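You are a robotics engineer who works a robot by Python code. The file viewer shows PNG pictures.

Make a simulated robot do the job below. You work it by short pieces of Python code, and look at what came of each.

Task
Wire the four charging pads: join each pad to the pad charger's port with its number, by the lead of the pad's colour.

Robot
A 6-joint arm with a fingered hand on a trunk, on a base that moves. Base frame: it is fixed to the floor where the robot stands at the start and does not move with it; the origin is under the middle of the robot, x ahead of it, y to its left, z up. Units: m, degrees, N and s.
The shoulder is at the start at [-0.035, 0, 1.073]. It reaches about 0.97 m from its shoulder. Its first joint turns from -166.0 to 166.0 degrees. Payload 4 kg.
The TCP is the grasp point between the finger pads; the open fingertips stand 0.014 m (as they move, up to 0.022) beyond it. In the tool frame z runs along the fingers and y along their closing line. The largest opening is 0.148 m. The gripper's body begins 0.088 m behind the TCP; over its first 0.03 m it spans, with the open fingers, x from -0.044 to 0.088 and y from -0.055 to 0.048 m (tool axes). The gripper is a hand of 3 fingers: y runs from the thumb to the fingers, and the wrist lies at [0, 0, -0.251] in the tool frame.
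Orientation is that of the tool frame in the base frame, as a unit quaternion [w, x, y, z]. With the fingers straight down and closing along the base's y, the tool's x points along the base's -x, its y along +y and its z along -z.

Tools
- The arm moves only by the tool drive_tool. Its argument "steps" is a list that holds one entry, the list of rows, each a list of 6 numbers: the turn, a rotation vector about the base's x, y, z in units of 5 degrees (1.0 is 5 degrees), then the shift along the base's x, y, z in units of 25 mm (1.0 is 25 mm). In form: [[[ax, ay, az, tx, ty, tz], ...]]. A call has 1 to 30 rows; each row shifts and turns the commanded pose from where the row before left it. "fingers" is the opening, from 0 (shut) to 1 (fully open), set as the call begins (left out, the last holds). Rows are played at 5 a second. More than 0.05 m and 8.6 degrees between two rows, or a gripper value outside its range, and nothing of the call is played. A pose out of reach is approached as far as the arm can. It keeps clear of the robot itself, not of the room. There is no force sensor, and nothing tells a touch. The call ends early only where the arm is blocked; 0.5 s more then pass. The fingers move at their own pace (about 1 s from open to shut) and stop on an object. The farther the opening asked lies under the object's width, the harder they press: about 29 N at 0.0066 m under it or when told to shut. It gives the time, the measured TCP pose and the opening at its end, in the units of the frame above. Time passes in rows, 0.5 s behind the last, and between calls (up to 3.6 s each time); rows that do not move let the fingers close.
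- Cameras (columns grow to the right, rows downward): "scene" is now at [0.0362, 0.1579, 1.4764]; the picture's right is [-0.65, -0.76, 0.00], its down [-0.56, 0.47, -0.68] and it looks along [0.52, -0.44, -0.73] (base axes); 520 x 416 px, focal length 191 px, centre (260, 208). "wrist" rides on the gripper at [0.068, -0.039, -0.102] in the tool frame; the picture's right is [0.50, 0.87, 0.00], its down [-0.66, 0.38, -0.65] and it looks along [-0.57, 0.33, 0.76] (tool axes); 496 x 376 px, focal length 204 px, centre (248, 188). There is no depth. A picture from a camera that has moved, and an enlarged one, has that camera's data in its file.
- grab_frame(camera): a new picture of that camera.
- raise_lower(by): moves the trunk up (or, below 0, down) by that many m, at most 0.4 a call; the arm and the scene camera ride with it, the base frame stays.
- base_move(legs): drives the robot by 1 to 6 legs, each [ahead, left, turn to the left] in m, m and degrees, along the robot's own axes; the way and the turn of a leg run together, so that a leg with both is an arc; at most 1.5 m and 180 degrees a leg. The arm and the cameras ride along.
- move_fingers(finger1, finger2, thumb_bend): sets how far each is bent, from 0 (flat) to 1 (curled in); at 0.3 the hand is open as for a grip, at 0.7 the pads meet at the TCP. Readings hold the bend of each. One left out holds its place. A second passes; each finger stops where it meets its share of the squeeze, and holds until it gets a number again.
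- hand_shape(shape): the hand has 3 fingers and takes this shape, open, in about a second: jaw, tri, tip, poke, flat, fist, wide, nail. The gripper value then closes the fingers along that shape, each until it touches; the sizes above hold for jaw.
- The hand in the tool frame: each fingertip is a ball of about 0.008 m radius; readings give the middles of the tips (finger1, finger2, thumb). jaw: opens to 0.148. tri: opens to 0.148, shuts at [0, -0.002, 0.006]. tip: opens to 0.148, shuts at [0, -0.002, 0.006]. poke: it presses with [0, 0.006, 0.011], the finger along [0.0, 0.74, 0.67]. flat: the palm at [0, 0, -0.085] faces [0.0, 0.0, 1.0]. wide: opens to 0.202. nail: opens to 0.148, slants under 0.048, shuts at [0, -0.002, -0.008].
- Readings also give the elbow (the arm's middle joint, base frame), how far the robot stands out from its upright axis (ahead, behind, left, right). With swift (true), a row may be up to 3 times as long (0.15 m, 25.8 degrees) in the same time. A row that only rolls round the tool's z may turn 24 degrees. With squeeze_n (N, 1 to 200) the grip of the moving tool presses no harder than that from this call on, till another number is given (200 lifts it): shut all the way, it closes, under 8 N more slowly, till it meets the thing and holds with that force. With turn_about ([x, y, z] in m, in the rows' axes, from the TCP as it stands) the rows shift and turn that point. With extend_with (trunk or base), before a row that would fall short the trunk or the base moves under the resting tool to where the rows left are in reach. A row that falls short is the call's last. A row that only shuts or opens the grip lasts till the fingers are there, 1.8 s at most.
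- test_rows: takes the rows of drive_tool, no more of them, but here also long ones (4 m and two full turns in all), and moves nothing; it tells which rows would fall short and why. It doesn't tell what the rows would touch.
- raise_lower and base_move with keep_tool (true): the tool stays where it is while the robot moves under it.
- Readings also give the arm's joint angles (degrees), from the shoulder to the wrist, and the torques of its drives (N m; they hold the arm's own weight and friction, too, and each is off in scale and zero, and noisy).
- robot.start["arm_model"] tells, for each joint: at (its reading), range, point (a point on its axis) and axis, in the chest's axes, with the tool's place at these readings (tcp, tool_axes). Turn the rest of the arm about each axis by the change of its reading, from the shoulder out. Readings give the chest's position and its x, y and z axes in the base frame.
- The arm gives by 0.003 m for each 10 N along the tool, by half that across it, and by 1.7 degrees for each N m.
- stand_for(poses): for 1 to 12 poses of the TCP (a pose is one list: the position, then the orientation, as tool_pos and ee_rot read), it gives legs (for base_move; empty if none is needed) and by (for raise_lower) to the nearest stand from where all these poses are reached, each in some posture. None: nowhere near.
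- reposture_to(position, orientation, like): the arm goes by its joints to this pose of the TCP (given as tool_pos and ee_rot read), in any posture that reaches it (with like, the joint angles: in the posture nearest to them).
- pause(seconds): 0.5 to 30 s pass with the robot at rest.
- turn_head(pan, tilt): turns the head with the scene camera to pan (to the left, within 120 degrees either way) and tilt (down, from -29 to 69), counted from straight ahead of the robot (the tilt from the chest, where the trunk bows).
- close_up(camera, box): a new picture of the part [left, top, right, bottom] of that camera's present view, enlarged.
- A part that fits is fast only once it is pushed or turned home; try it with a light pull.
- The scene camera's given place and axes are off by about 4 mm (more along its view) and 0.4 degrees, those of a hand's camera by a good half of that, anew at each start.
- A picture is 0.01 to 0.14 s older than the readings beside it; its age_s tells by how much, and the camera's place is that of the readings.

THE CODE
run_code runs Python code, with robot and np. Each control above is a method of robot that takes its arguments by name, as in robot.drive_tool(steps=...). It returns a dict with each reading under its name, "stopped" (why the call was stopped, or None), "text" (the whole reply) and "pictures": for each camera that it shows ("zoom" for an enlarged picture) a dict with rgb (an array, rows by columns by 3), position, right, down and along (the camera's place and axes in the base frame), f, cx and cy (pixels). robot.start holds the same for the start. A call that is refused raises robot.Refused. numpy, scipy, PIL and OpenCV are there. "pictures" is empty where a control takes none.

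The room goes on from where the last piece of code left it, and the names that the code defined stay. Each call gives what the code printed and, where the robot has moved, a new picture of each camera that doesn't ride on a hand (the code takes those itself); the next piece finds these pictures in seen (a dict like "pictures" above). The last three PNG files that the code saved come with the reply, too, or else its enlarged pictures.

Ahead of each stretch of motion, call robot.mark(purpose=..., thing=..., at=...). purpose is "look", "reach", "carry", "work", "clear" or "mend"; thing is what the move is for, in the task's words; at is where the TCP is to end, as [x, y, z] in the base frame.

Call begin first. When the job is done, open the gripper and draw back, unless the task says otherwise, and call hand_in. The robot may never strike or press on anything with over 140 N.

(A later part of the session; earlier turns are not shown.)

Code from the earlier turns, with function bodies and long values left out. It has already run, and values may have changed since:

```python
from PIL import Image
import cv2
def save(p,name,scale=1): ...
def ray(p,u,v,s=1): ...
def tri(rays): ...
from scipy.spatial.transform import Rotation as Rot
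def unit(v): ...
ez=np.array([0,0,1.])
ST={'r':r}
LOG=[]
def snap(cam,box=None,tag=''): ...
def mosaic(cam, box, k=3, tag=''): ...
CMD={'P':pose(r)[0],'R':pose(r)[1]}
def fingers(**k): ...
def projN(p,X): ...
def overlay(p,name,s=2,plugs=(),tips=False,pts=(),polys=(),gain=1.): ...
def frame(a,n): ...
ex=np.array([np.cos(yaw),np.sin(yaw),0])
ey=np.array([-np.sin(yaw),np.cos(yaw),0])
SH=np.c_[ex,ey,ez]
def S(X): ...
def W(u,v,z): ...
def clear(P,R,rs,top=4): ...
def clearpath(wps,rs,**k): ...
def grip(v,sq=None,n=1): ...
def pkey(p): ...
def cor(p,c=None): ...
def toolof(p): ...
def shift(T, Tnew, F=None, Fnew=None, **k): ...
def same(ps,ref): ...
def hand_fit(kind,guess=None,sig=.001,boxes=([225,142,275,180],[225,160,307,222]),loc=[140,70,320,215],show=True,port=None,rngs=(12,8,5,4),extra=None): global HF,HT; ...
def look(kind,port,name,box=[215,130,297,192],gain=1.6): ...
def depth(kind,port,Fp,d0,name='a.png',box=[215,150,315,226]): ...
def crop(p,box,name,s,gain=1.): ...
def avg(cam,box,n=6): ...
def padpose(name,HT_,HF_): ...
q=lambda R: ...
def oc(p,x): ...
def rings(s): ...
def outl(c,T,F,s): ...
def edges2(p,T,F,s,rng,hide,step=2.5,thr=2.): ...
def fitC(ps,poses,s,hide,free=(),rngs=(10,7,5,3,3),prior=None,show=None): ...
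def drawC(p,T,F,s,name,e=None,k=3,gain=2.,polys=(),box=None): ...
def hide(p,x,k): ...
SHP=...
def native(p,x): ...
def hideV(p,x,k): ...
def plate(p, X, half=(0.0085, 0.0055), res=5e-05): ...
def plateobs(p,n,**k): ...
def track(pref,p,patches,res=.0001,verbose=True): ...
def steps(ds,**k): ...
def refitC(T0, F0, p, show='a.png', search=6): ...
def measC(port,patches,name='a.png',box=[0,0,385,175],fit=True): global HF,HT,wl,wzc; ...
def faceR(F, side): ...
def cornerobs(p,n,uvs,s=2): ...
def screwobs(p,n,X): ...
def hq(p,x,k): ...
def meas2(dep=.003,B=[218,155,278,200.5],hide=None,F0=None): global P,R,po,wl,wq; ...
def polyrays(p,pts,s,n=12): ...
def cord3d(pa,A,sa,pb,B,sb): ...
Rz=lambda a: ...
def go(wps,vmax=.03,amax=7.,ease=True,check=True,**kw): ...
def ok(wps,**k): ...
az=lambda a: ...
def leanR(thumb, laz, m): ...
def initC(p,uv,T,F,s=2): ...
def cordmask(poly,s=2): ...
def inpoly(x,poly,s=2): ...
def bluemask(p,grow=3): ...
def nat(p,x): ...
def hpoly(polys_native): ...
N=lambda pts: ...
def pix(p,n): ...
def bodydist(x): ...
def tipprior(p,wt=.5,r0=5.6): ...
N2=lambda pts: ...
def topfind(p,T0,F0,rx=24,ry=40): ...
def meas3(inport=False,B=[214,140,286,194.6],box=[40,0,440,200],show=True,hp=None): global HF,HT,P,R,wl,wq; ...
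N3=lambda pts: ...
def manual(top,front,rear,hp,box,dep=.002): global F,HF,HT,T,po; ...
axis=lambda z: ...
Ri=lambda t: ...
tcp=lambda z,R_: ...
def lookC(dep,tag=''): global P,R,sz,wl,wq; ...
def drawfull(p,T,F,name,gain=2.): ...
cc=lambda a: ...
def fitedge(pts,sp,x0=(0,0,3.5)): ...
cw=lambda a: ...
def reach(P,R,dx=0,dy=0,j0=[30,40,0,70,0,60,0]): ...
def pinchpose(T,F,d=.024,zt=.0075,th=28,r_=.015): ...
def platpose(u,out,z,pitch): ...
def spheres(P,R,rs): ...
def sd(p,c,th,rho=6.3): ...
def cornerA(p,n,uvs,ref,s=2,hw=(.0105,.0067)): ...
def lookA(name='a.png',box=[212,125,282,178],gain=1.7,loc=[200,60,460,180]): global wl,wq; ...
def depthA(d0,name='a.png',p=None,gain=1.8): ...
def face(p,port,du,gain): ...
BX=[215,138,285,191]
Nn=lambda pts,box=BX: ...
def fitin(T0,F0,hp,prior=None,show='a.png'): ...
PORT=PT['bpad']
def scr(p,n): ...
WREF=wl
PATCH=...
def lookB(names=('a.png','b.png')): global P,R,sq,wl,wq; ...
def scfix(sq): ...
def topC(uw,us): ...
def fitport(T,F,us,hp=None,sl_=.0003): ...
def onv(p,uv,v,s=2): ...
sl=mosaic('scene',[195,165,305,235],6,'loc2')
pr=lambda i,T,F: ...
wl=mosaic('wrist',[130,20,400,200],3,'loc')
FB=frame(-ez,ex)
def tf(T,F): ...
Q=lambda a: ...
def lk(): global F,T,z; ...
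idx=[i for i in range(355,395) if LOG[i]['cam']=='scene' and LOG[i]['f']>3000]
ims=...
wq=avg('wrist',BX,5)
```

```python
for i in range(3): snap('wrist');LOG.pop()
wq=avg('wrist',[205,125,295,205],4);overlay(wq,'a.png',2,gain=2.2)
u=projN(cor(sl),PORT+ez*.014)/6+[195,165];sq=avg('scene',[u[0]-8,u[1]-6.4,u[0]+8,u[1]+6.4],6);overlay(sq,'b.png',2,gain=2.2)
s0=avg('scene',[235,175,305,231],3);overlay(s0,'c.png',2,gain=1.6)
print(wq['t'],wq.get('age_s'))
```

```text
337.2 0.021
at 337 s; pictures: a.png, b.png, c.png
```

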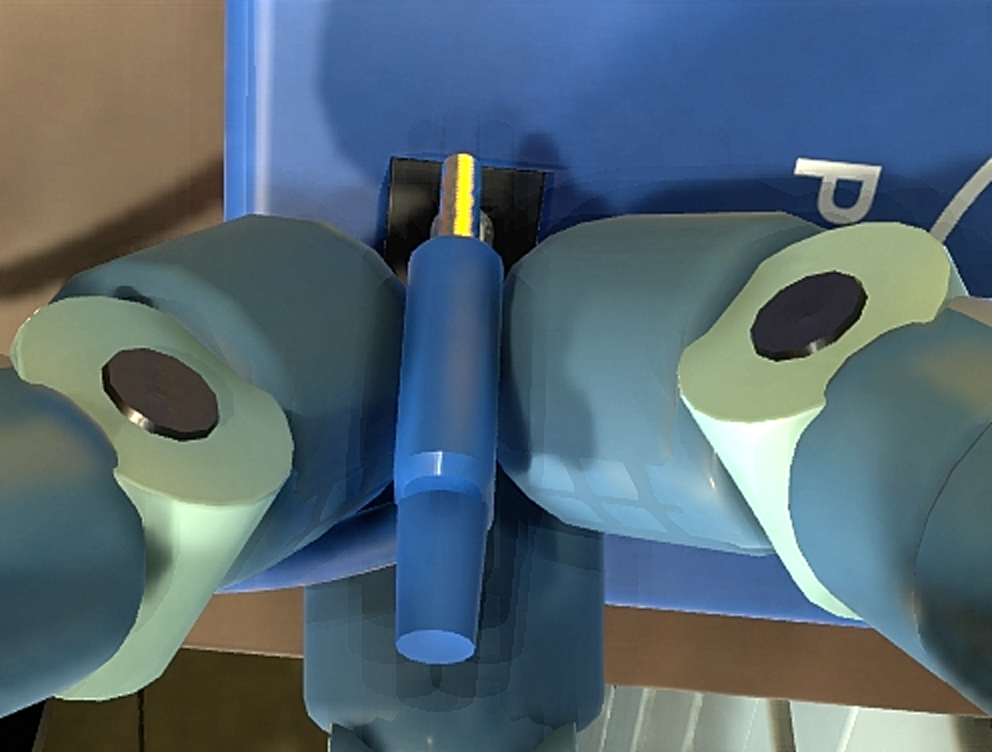

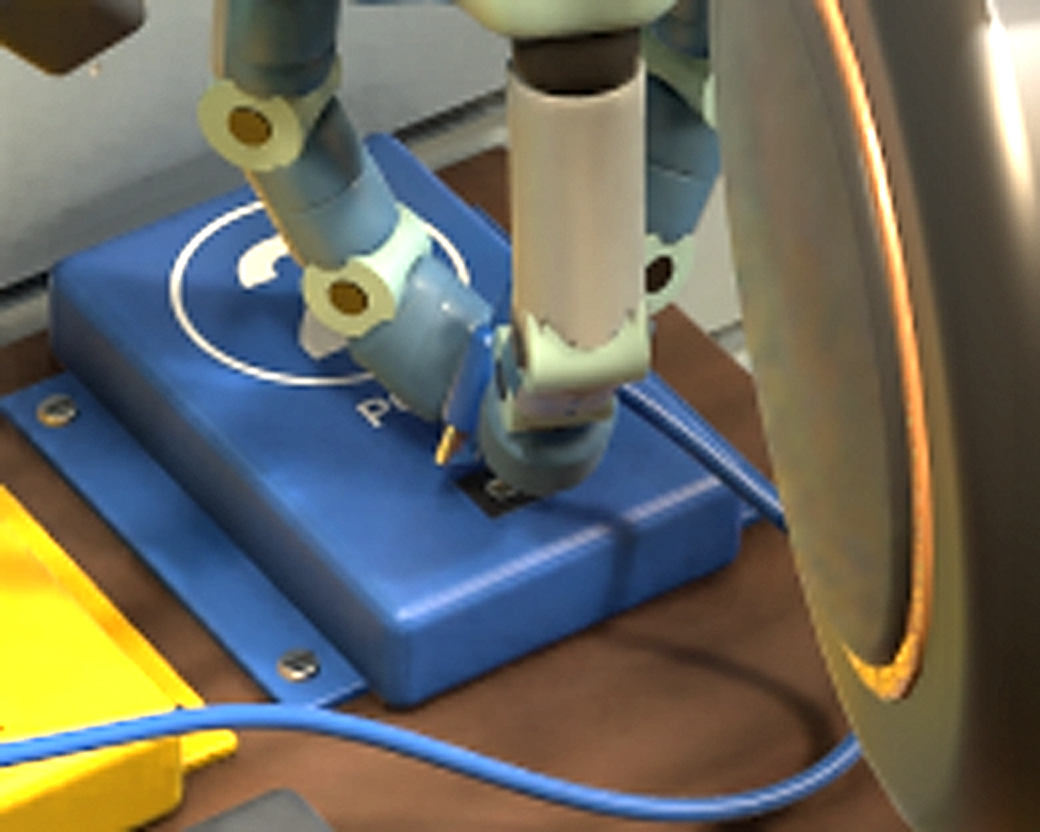

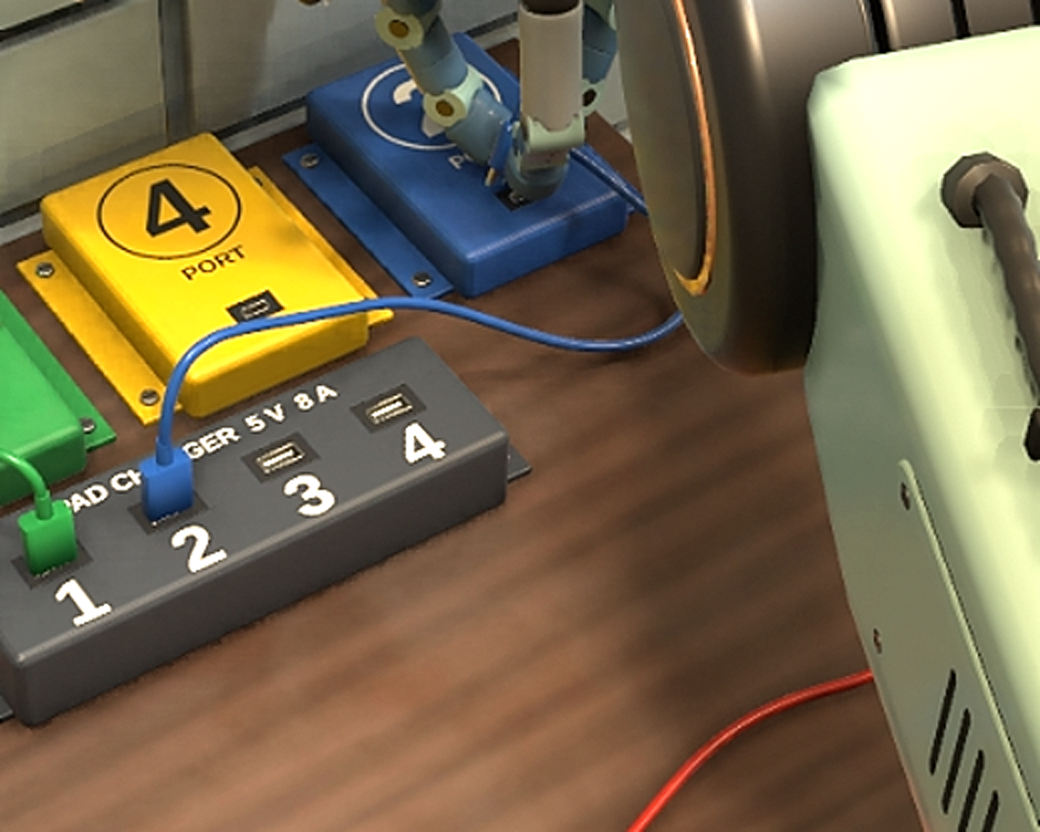

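```python
print(ST['r']['bend'])
fingers(finger2=.692)
for i in range(3): snap('wrist');LOG.pop()
wq=avg('wrist',BX,4);overlay(wq,'a.png',2,gain=2.2)
sq=avg('scene',[u[0]-8,u[1]-6.4,u[0]+8,u[1]+6.4],6);overlay(sq,'b.png',2,gain=2.2)
```

```text
[0.68, 0.71, 0.68]
None t 338.3 pos [0.7067, -0.4404, 0.8482] bend [0.69, 0.7, 0.68] tips [[0.0083, 0.0053, 0.0064], [-0.0072, 0.0045, 0.0075], [0.0, -0.0103, 0.0051]]
at 338 s; pictures: scene, a.png, b.png
```

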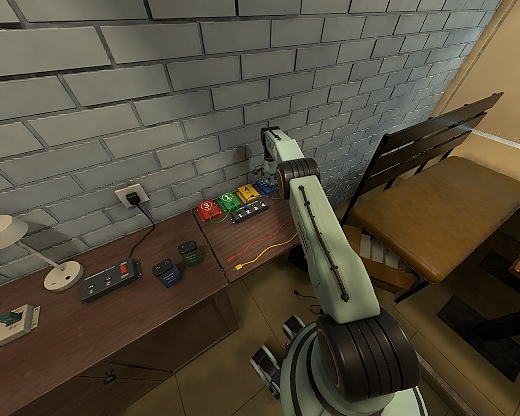

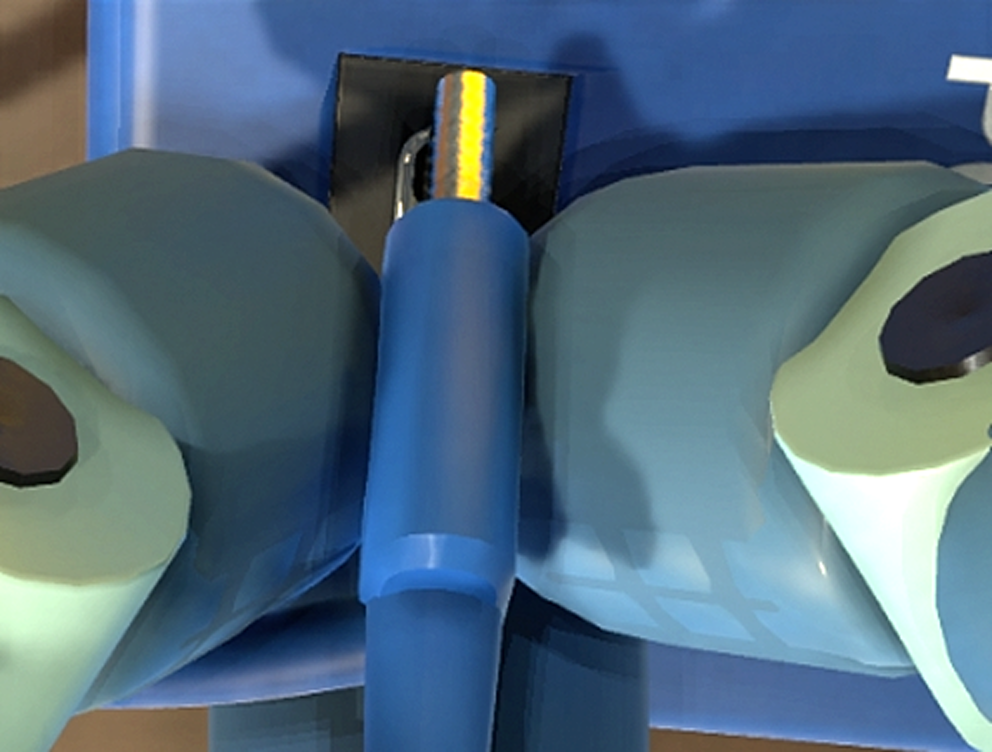

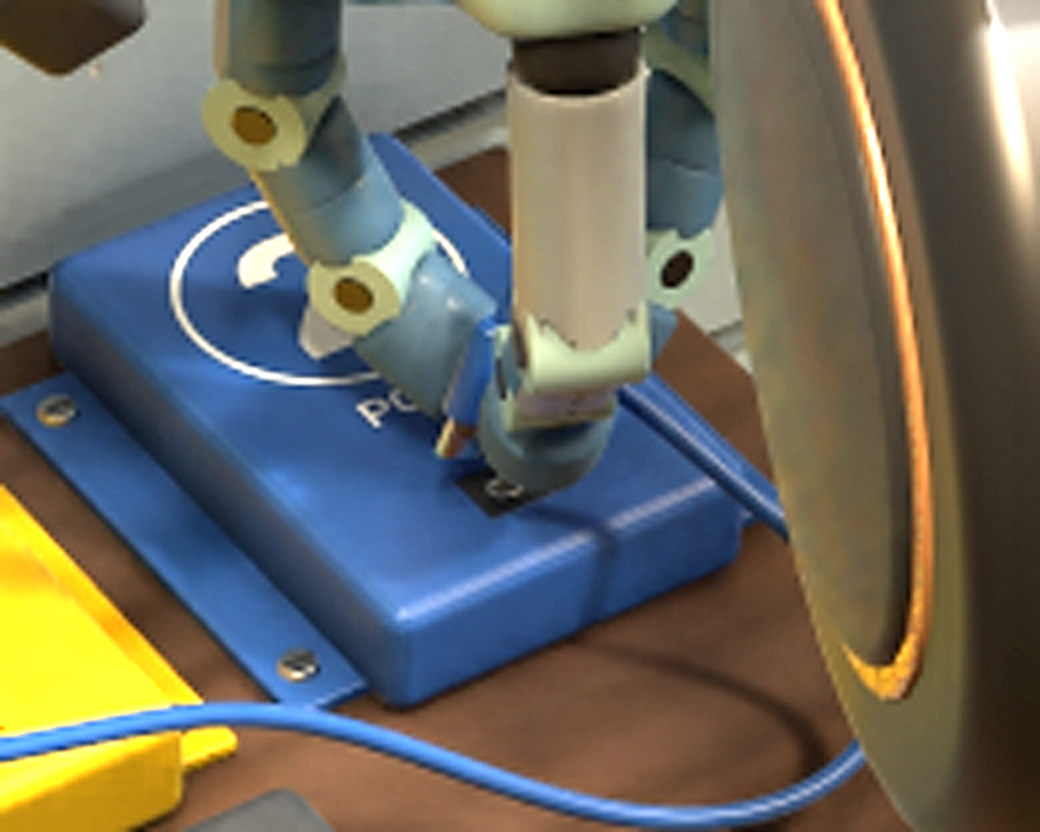

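```python
wl=mosaic('wrist',[130,20,400,200],5,'loc');track(WREF,wl,PATCH);P,R=toolof(wl)
bx=[205,130,295,198];wq=avg('wrist',bx,6);same([wq],wl)
sq=avg('scene',[u[0]-8,u[1]-6.4,u[0]+8,u[1]+6.4],8);scfix(sq)
F0=Rot.from_rotvec(ex*np.radians(22)).as_matrix()@FB
print(S(F0[:,2]))
Xc,e=tri([ray(cor(wq),*((Nn([(463,68)])[0]-bx[:2])*992/90),2),ray(cor(sq),440,455,2)]);print(S(Xc-PORT)*1000,e)
T0=Xc-F0[:,0]*.004
hp=[Nn([(0,150),(240,160),(378,275),(360,560),(355,600),(355,752),(0,752)]),Nn([(992,150),(640,160),(535,232),(522,575),(505,620),(505,752),(992,752)])]
o_,d_=ray(cor(sq),440,455,2)
pr=lambda i,T,F:np.tile(np.cross(T+F[:,0]*.004-o_,d_)/.0003,6)
(po,),_=fitC([wq],[(T0,F0)],SHP,hpoly([]),rngs=(14,10,7,5,3),prior=pr,show=['a.png']);T,F=po
print(S(T-PORT)*1000,(SH.T@F).round(3).tolist(),[(F.T@(P+R@t-T)*1000).round(1).tolist() for t in wl['tips']])
drawC(sq,T,F,SHP,'b.png',k=6,gain=2.5)
```

```text
located by ['bs1', 'bs2', 'two', 'ys', 'ys2'] shift mm [0.05 0.47 1.63] [-0.07  0.07 -0.04] res [ 0.01  0.05 -0.05 -0.08  0.1   0.15  0.05 -0.12 -0.09  0.03]
located by ['bs1', 'bs2', 'two', 'ys', 'ys2'] shift mm [0.03 0.43 1.61] [-0.06  0.06 -0.04] res [ 0.01  0.05 -0.04 -0.07  0.09  0.12  0.03 -0.12 -0.08  0.03]
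[('bs1', 0.95), ('bs2', 0.94), ('port', 0.56, 'no'), ('two', 0.81), ('ys', 0.96), ('ys2', 0.91)]
located by ['s', 's'] shift mm [ 0.25  0.02 -0.13] [ 0.02 -0.   -0.02] res [-0.03 -0.02  0.02  0.02]
[-0.      0.3746 -0.9272]
[-0.1822 15.5812 12.644 ] [0.0004413616294621445, 0.00044136162946203374]
med res 0.43 n 352 {}
[ 0.054  13.1752 12.6174] [[0.003, 1.0, -0.02], [0.918, 0.006, 0.397], [0.397, -0.02, -0.918]] [[-5.5, 8.7, -9.4], [-18.3, 1.4, -14.4], [-5.7, -8.9, -11.2]]
at 338 s; pictures: a.png, b.png
```

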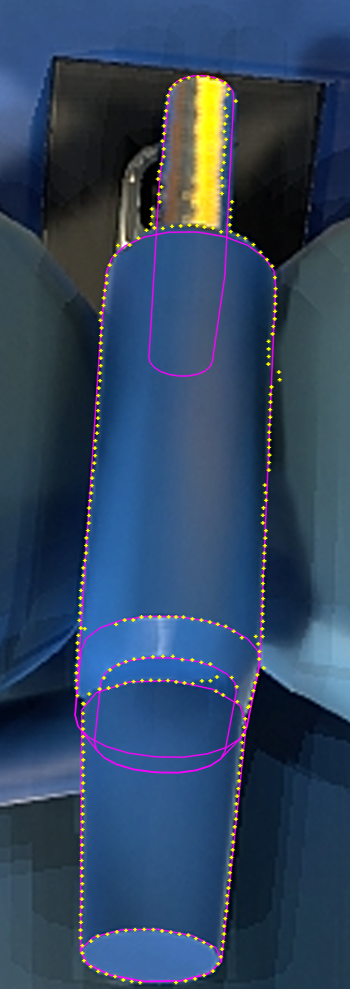

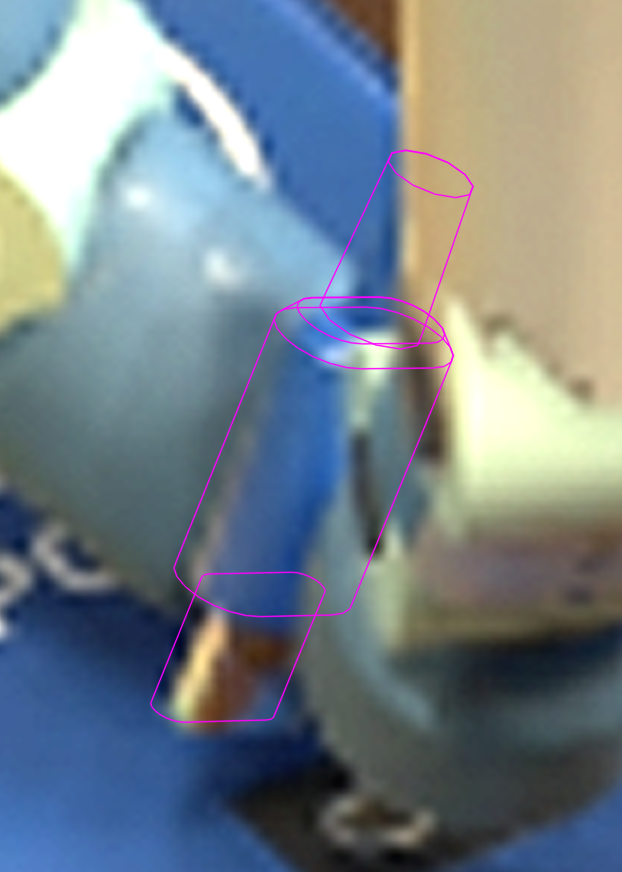

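```python
w0=mosaic('wrist',[0,60,400,376],2.5);save(dict(w0,rgb=np.clip(w0['rgb']*1.8,0,255).astype(np.uint8)),'a.png')
s0=avg('scene',[245,175,305,223],3);overlay(s0,'b.png',2,gain=1.8)
```

```text
at 338 s; pictures: a.png, b.png
```

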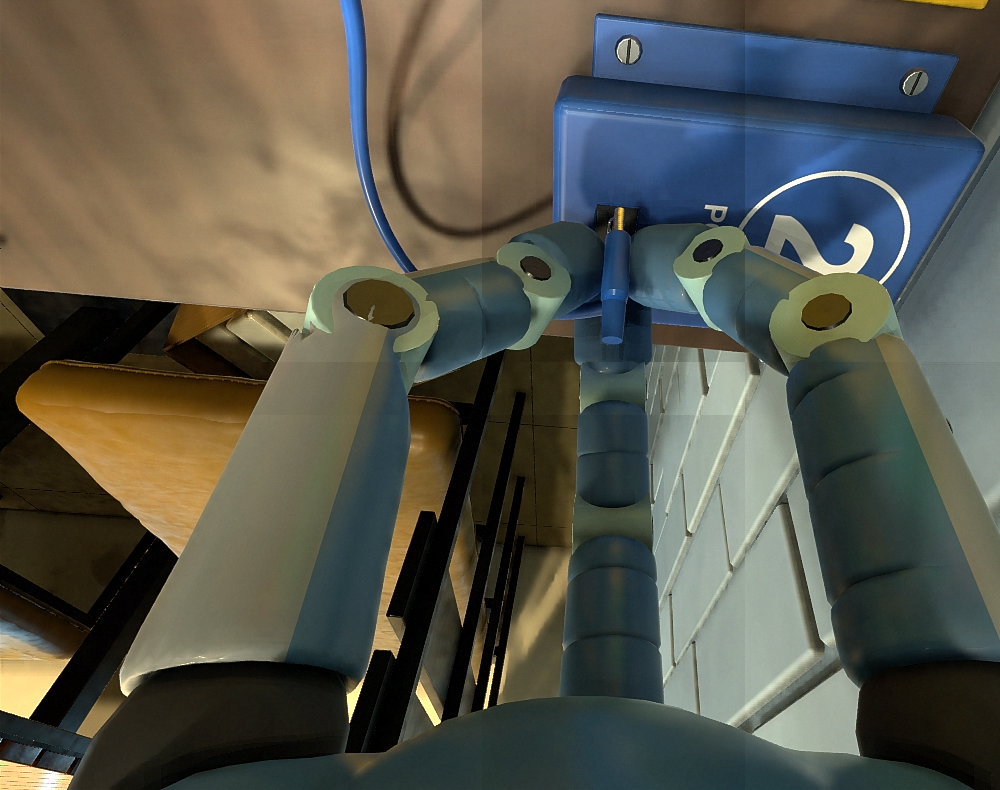

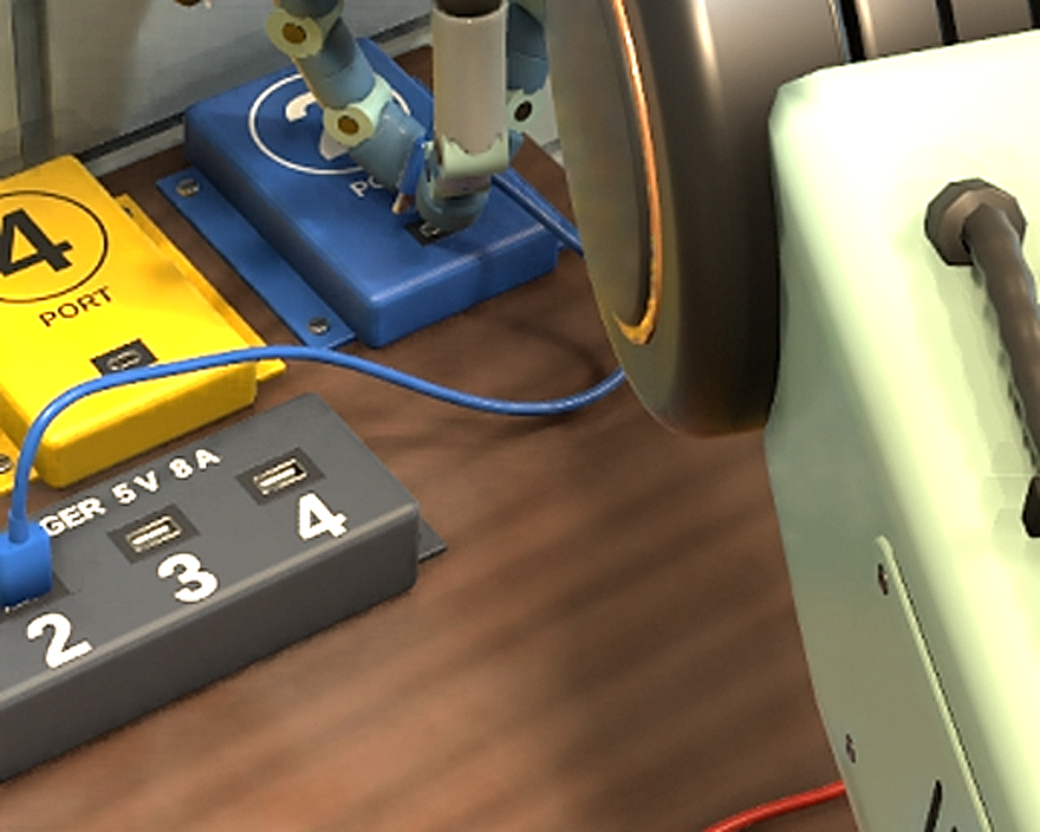

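```python
T=T+unit(T-cor(wq)['position'])*.001;HT,HF=R.T@(T-P),R.T@F
J=HT-HF[:,2]*.0239;print(J*1000)
def hp_(Jw,th): 
    R_=leanR(th,270,0);return Jw-R_@J,R_
wps=[hp_(W(.745,-.375,.885),125),hp_(W(.705,-.432,.868),65),hp_(W(.682,-.446,.825),28),hp_(W(.6775,-.4445,.7865),21)]
print(ok(wps,vmax=.02),clearpath(wps,[.011]*3,vmax=.02))
robot.mark(purpose='mend',thing='blue lead, small plug',at=[float(x) for x in wps[-1][0]])
go(wps,vmax=.02)
def lkE(box=BX):
    global wq,wl,sq,P,R
    for i in range(3): snap('wrist');LOG.pop()
    wq=avg('wrist',box,5);wl=snap('wrist',tag='loc');same([wq],wl);P,R=toolof(wl)
    sq=avg('scene',[284,189,304,205],6);same([sq],sl)
    overlay(wq,'a.png',2,gain=2.5);overlay(sq,'b.png',2,gain=2.2);save(wl,'c.png',2)
lkE([205,130,295,198])
```

```text
[ 3.0714 -1.9803 -8.0501]
every row is in reach [(np.float64(5.6), 'l1', 'shelf', 21), (np.float64(10.0), 'dj1', 'shelf', 20), (np.float64(12.3), 'tip0', 'bpad', 0)]
rows 21 t 343.0 pos [ 0.6109 -0.5295  0.7773] err mm [ 1.3 -1.2 -1.1] deg [ 0.12  0.34 -0.02] j [40.9, 62.9, 0.0, 48.7, 7.1, 61.6, 122.8] tq [3.82, -24.9, 0.53, -7.45, 0.0, -0.08, -0.04] bend [0.69, 0.7, 0.68] tips [[0.0083, 0.0053, 0.0064], [-0.0072, 0.0045, 0.0075], [0.0, -0.0103, 0.0051]]
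at 343 s; pictures: scene, a.png, b.png, c.png
```

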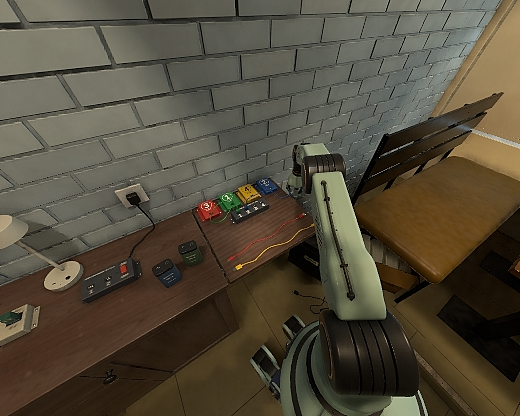

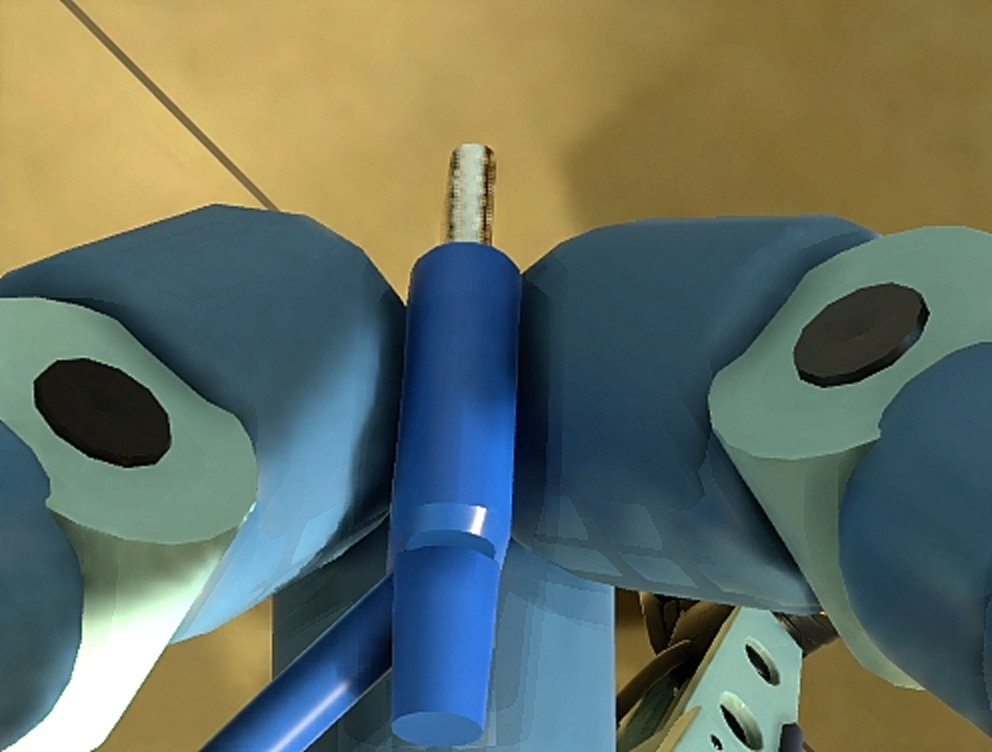

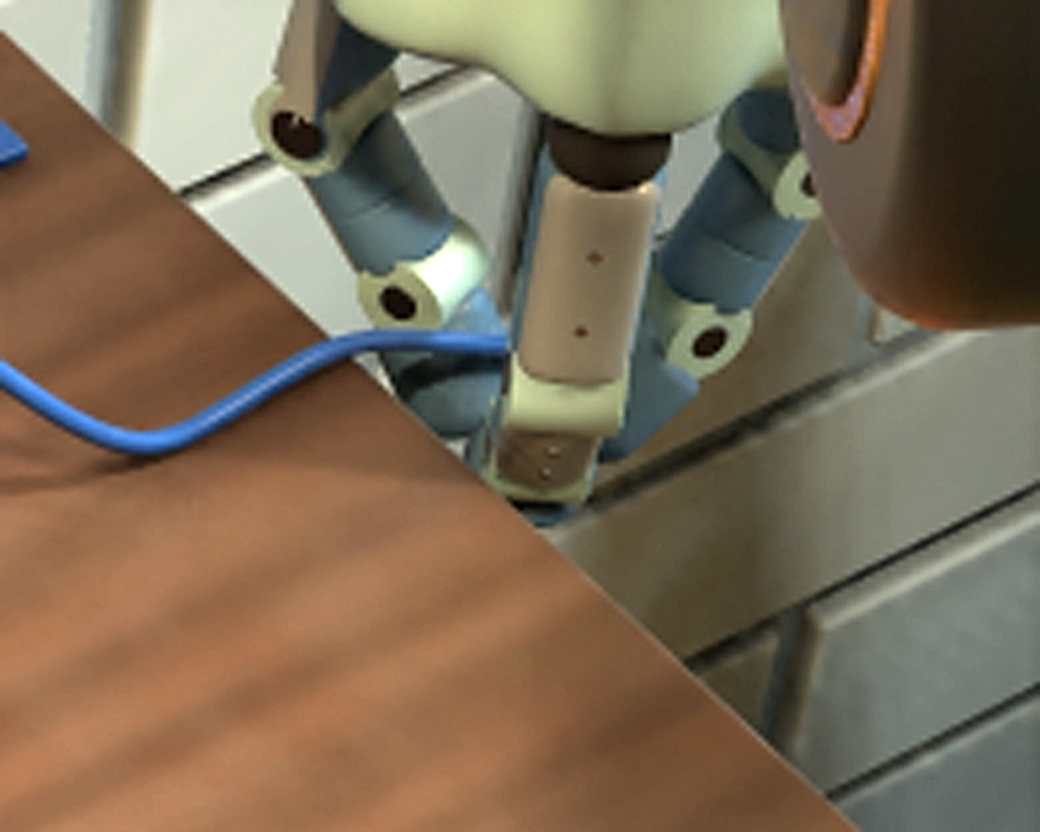

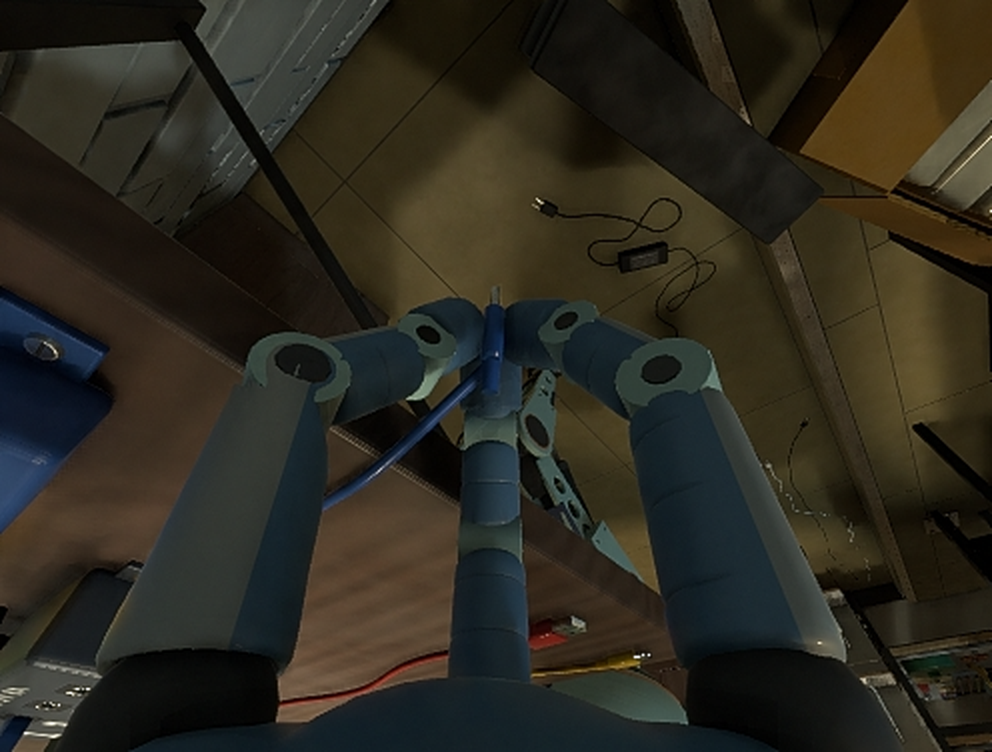

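```python
grip(.07,6,3)
lkE([205,130,295,198])
```

```text
None t 344.3 pos [0.6109, -0.5298, 0.7775] width 0.0101 bend [0.67, 0.67, 0.67] tips [[0.0114, 0.0068, 0.0064], [-0.0121, 0.0069, 0.0059], [0.0, -0.0136, 0.0058]] tq [3.54, -25.04, 0.22, -7.18, 0.01, -0.15, 0.01]
at 345 s; pictures: scene, a.png, b.png, c.png
```

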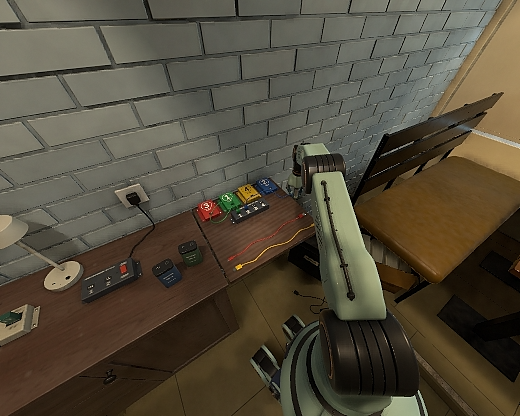

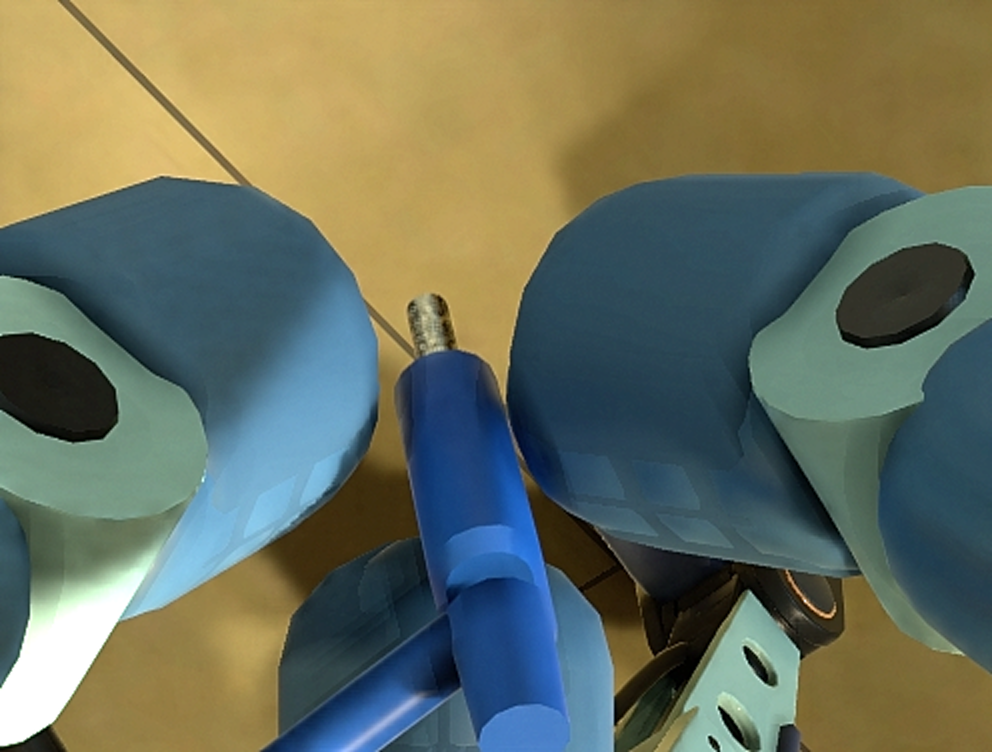

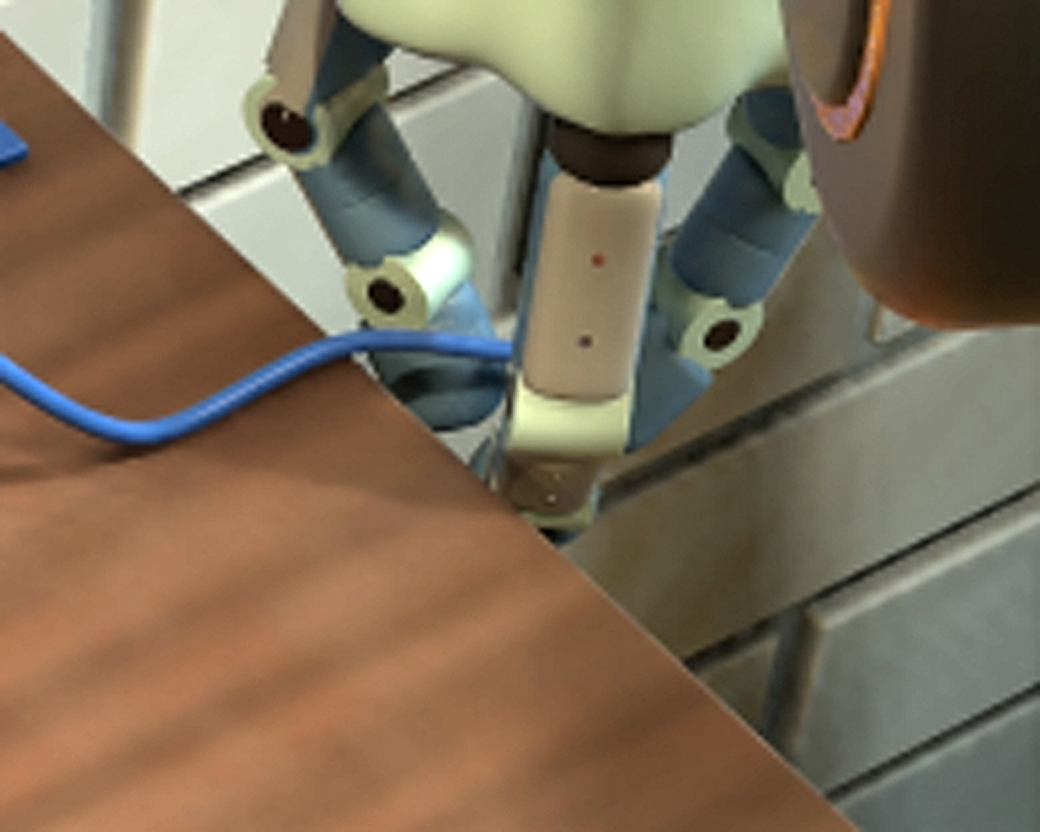

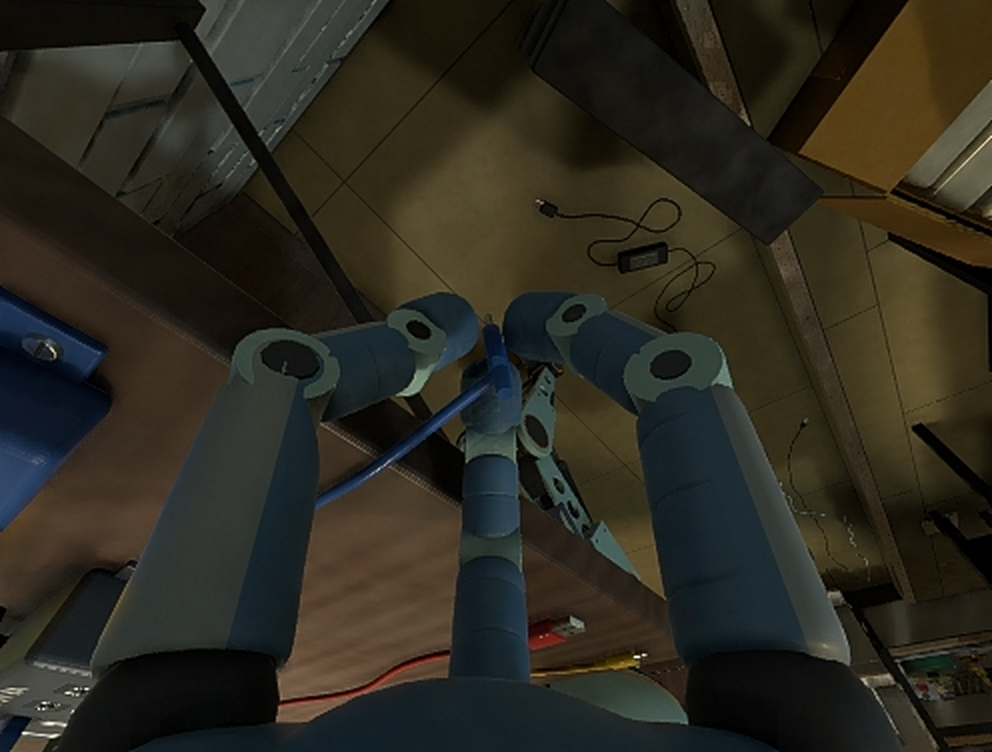

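```python
lkE([205,140,295,208])
```

```text
at 346 s; pictures: a.png, b.png, c.png
```

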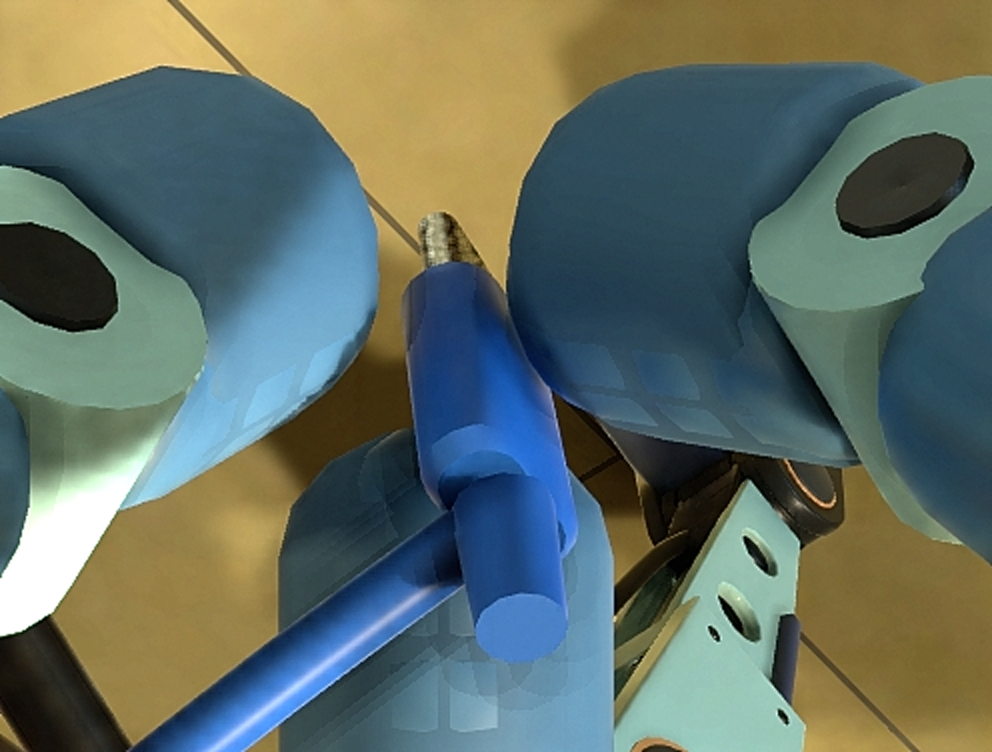

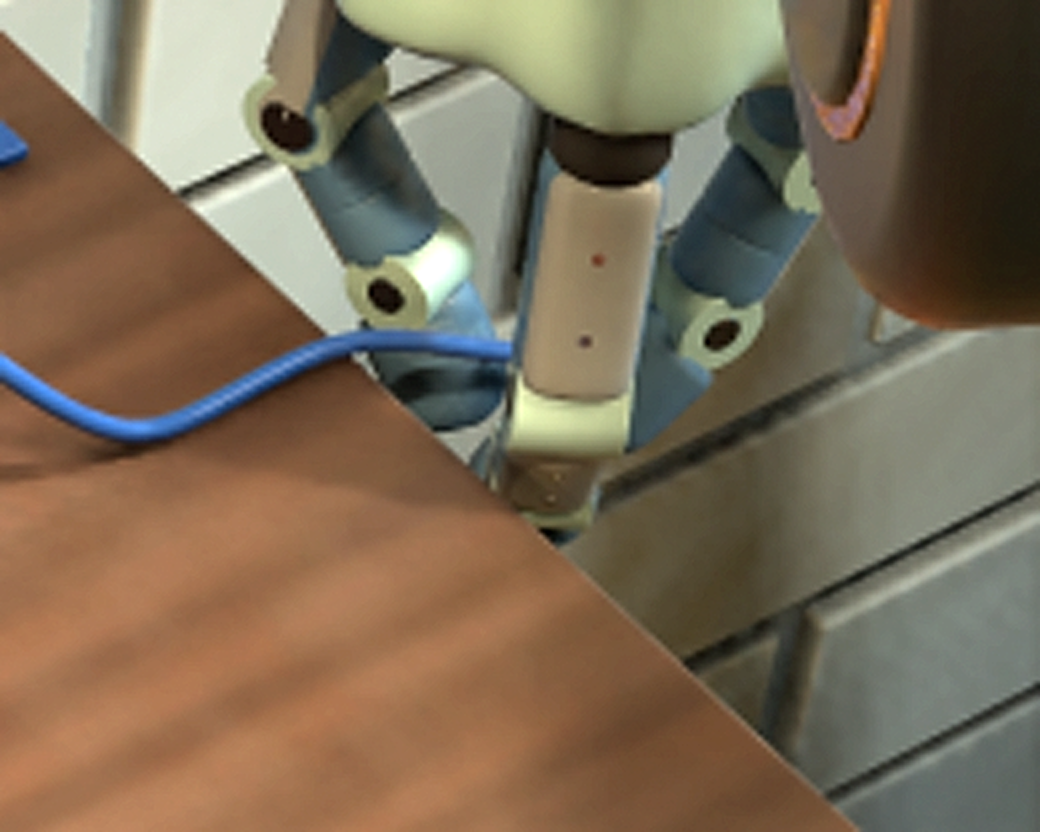

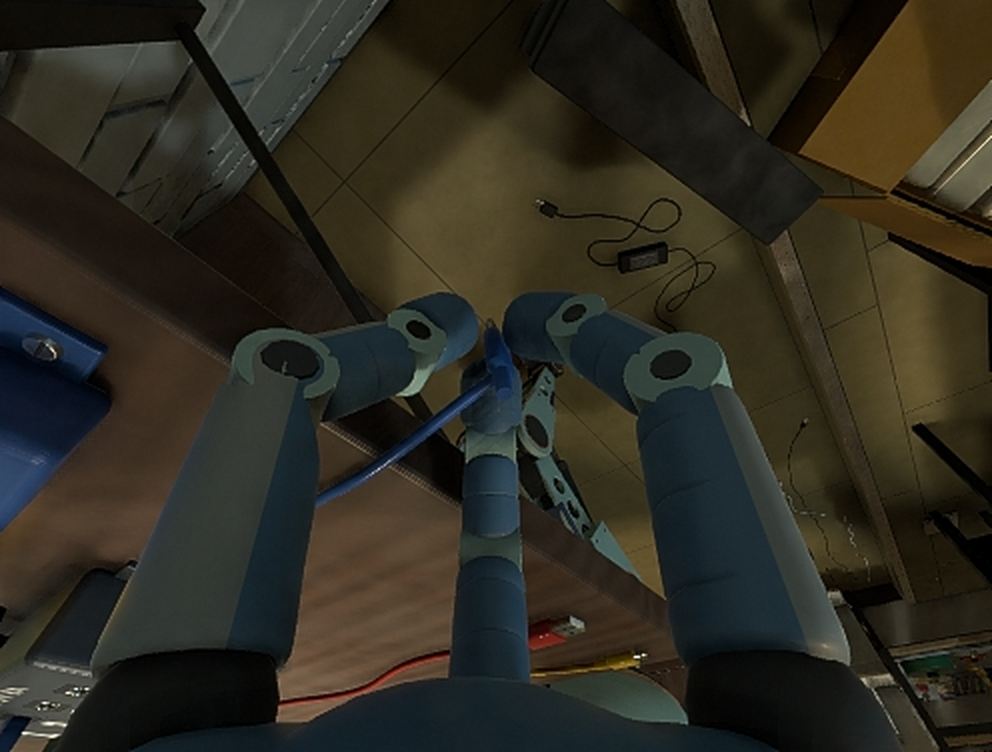

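```python
bx=[205,140,295,208]
Xt=ray(cor(wq),519,627,2);Xb=ray(cor(wq),440,214,2)
res=[]
for yw in (5,20):
  F0=Rot.from_rotvec(R@np.array([.866,-.5,0])*np.radians(8)).as_matrix()@frame(-ez,az(231+yw))
  T0=initC(wq,(519,627),P+R@np.array([0,0,.017]),F0)
  hp=[Nn([(370,590),(455,505),(470,590),(370,660)],bx),Nn([(505,270),(560,400),(700,400),(700,270)],bx)]
  (po,),_=fitC([wq],[(T0,F0)],SHP,hpoly(hp),rngs=(16,12,8,5,3),show=['a.png']);T,F=po
  print('HT',(R.T@(T-P)*1000).round(2),(SH.T@F).round(3).tolist(),np.degrees(np.arctan2(S(F[:,0])[1],S(F[:,0])[0])),[(F.T@(P+R@t-T)*1000).round(1).tolist() for t in wl['tips']],'joint',(R.T@(T-F[:,2]*.0239-P)*1000).round(1),S(T-F[:,2]*.0239))
```

```text
med res 0.65 n 255 {}
HT [ 0.14 -0.81 14.  ] [[0.741, -0.669, 0.057], [-0.67, -0.733, 0.114], [-0.034, -0.123, -0.992]] -42.10431186523304 [[6.4, 10.8, -9.2], [-14.6, 0.4, -7.8], [5.4, -12.4, -6.9]] joint [ 2.1  1.5 -9.7] [ 0.6754 -0.4446  0.7878]
med res 0.22 n 279 {}
HT [ 0.87 -0.01 14.28] [[0.982, -0.184, 0.046], [-0.187, -0.979, 0.081], [0.03, -0.088, -0.996]] -10.773201499201221 [[0.1, 11.8, -8.9], [-12.4, -8.1, -8.1], [11.4, -8.6, -7.4]] joint [ 2.2  1.8 -9.5] [ 0.6752 -0.4448  0.7877]
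at 346 s; pictures: a.png
```

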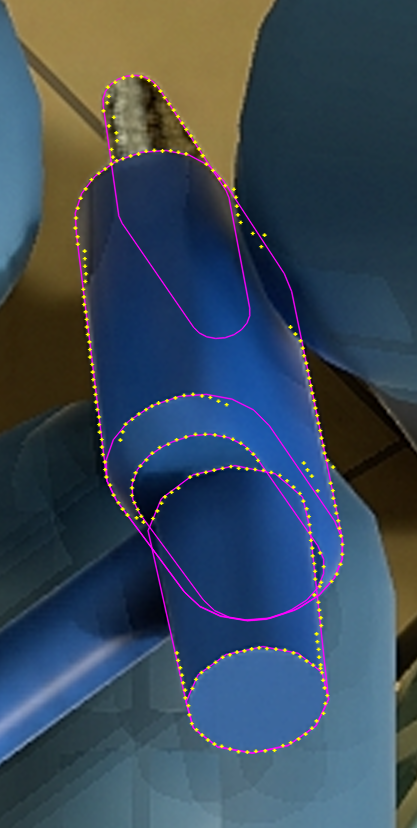

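```python
d=R@np.array([.0022,.0033,0])
wps=[(CMD['P']+d+ez*.002,CMD['R']),(CMD['P']+d+ez*.0074,leanR(49,270,0))]
print(clearpath(wps,[.018]*3,vmax=.004),clear(*wps[-1],[.018]*3))
go(wps,vmax=.004,fingers=.12)
lkE(BX)
```

```text
[(np.float64(3.3), 'l1', 'shelf', 0), (np.float64(4.5), 'dj2', 'shelf', 6), (np.float64(5.6), 'l1', 'shelf', 1)] [(np.float64(4.5), 'dj2', 'shelf'), (np.float64(6.6), 'l2', 'shelf'), (np.float64(11.9), 'cap2', 'shelf'), (np.float64(16.0), 'mj2', 'shelf')]
rows 6 t 347.8 pos [ 0.608  -0.5308  0.7857] err mm [ 1.1  0.4 -0.2] deg [-0.01  0.26 -0.12] j [41.3, 61.7, 0.0, 49.7, 7.0, 61.5, 94.4] tq [3.51, -25.02, 0.09, -6.81, 0.03, -0.1, 0.08] bend [0.65, 0.65, 0.65] tips [[0.0146, 0.0082, 0.0054], [-0.0157, 0.0091, 0.0058], [-0.0008, -0.0172, 0.0058]]
at 348 s; pictures: scene, a.png, b.png, c.png
```

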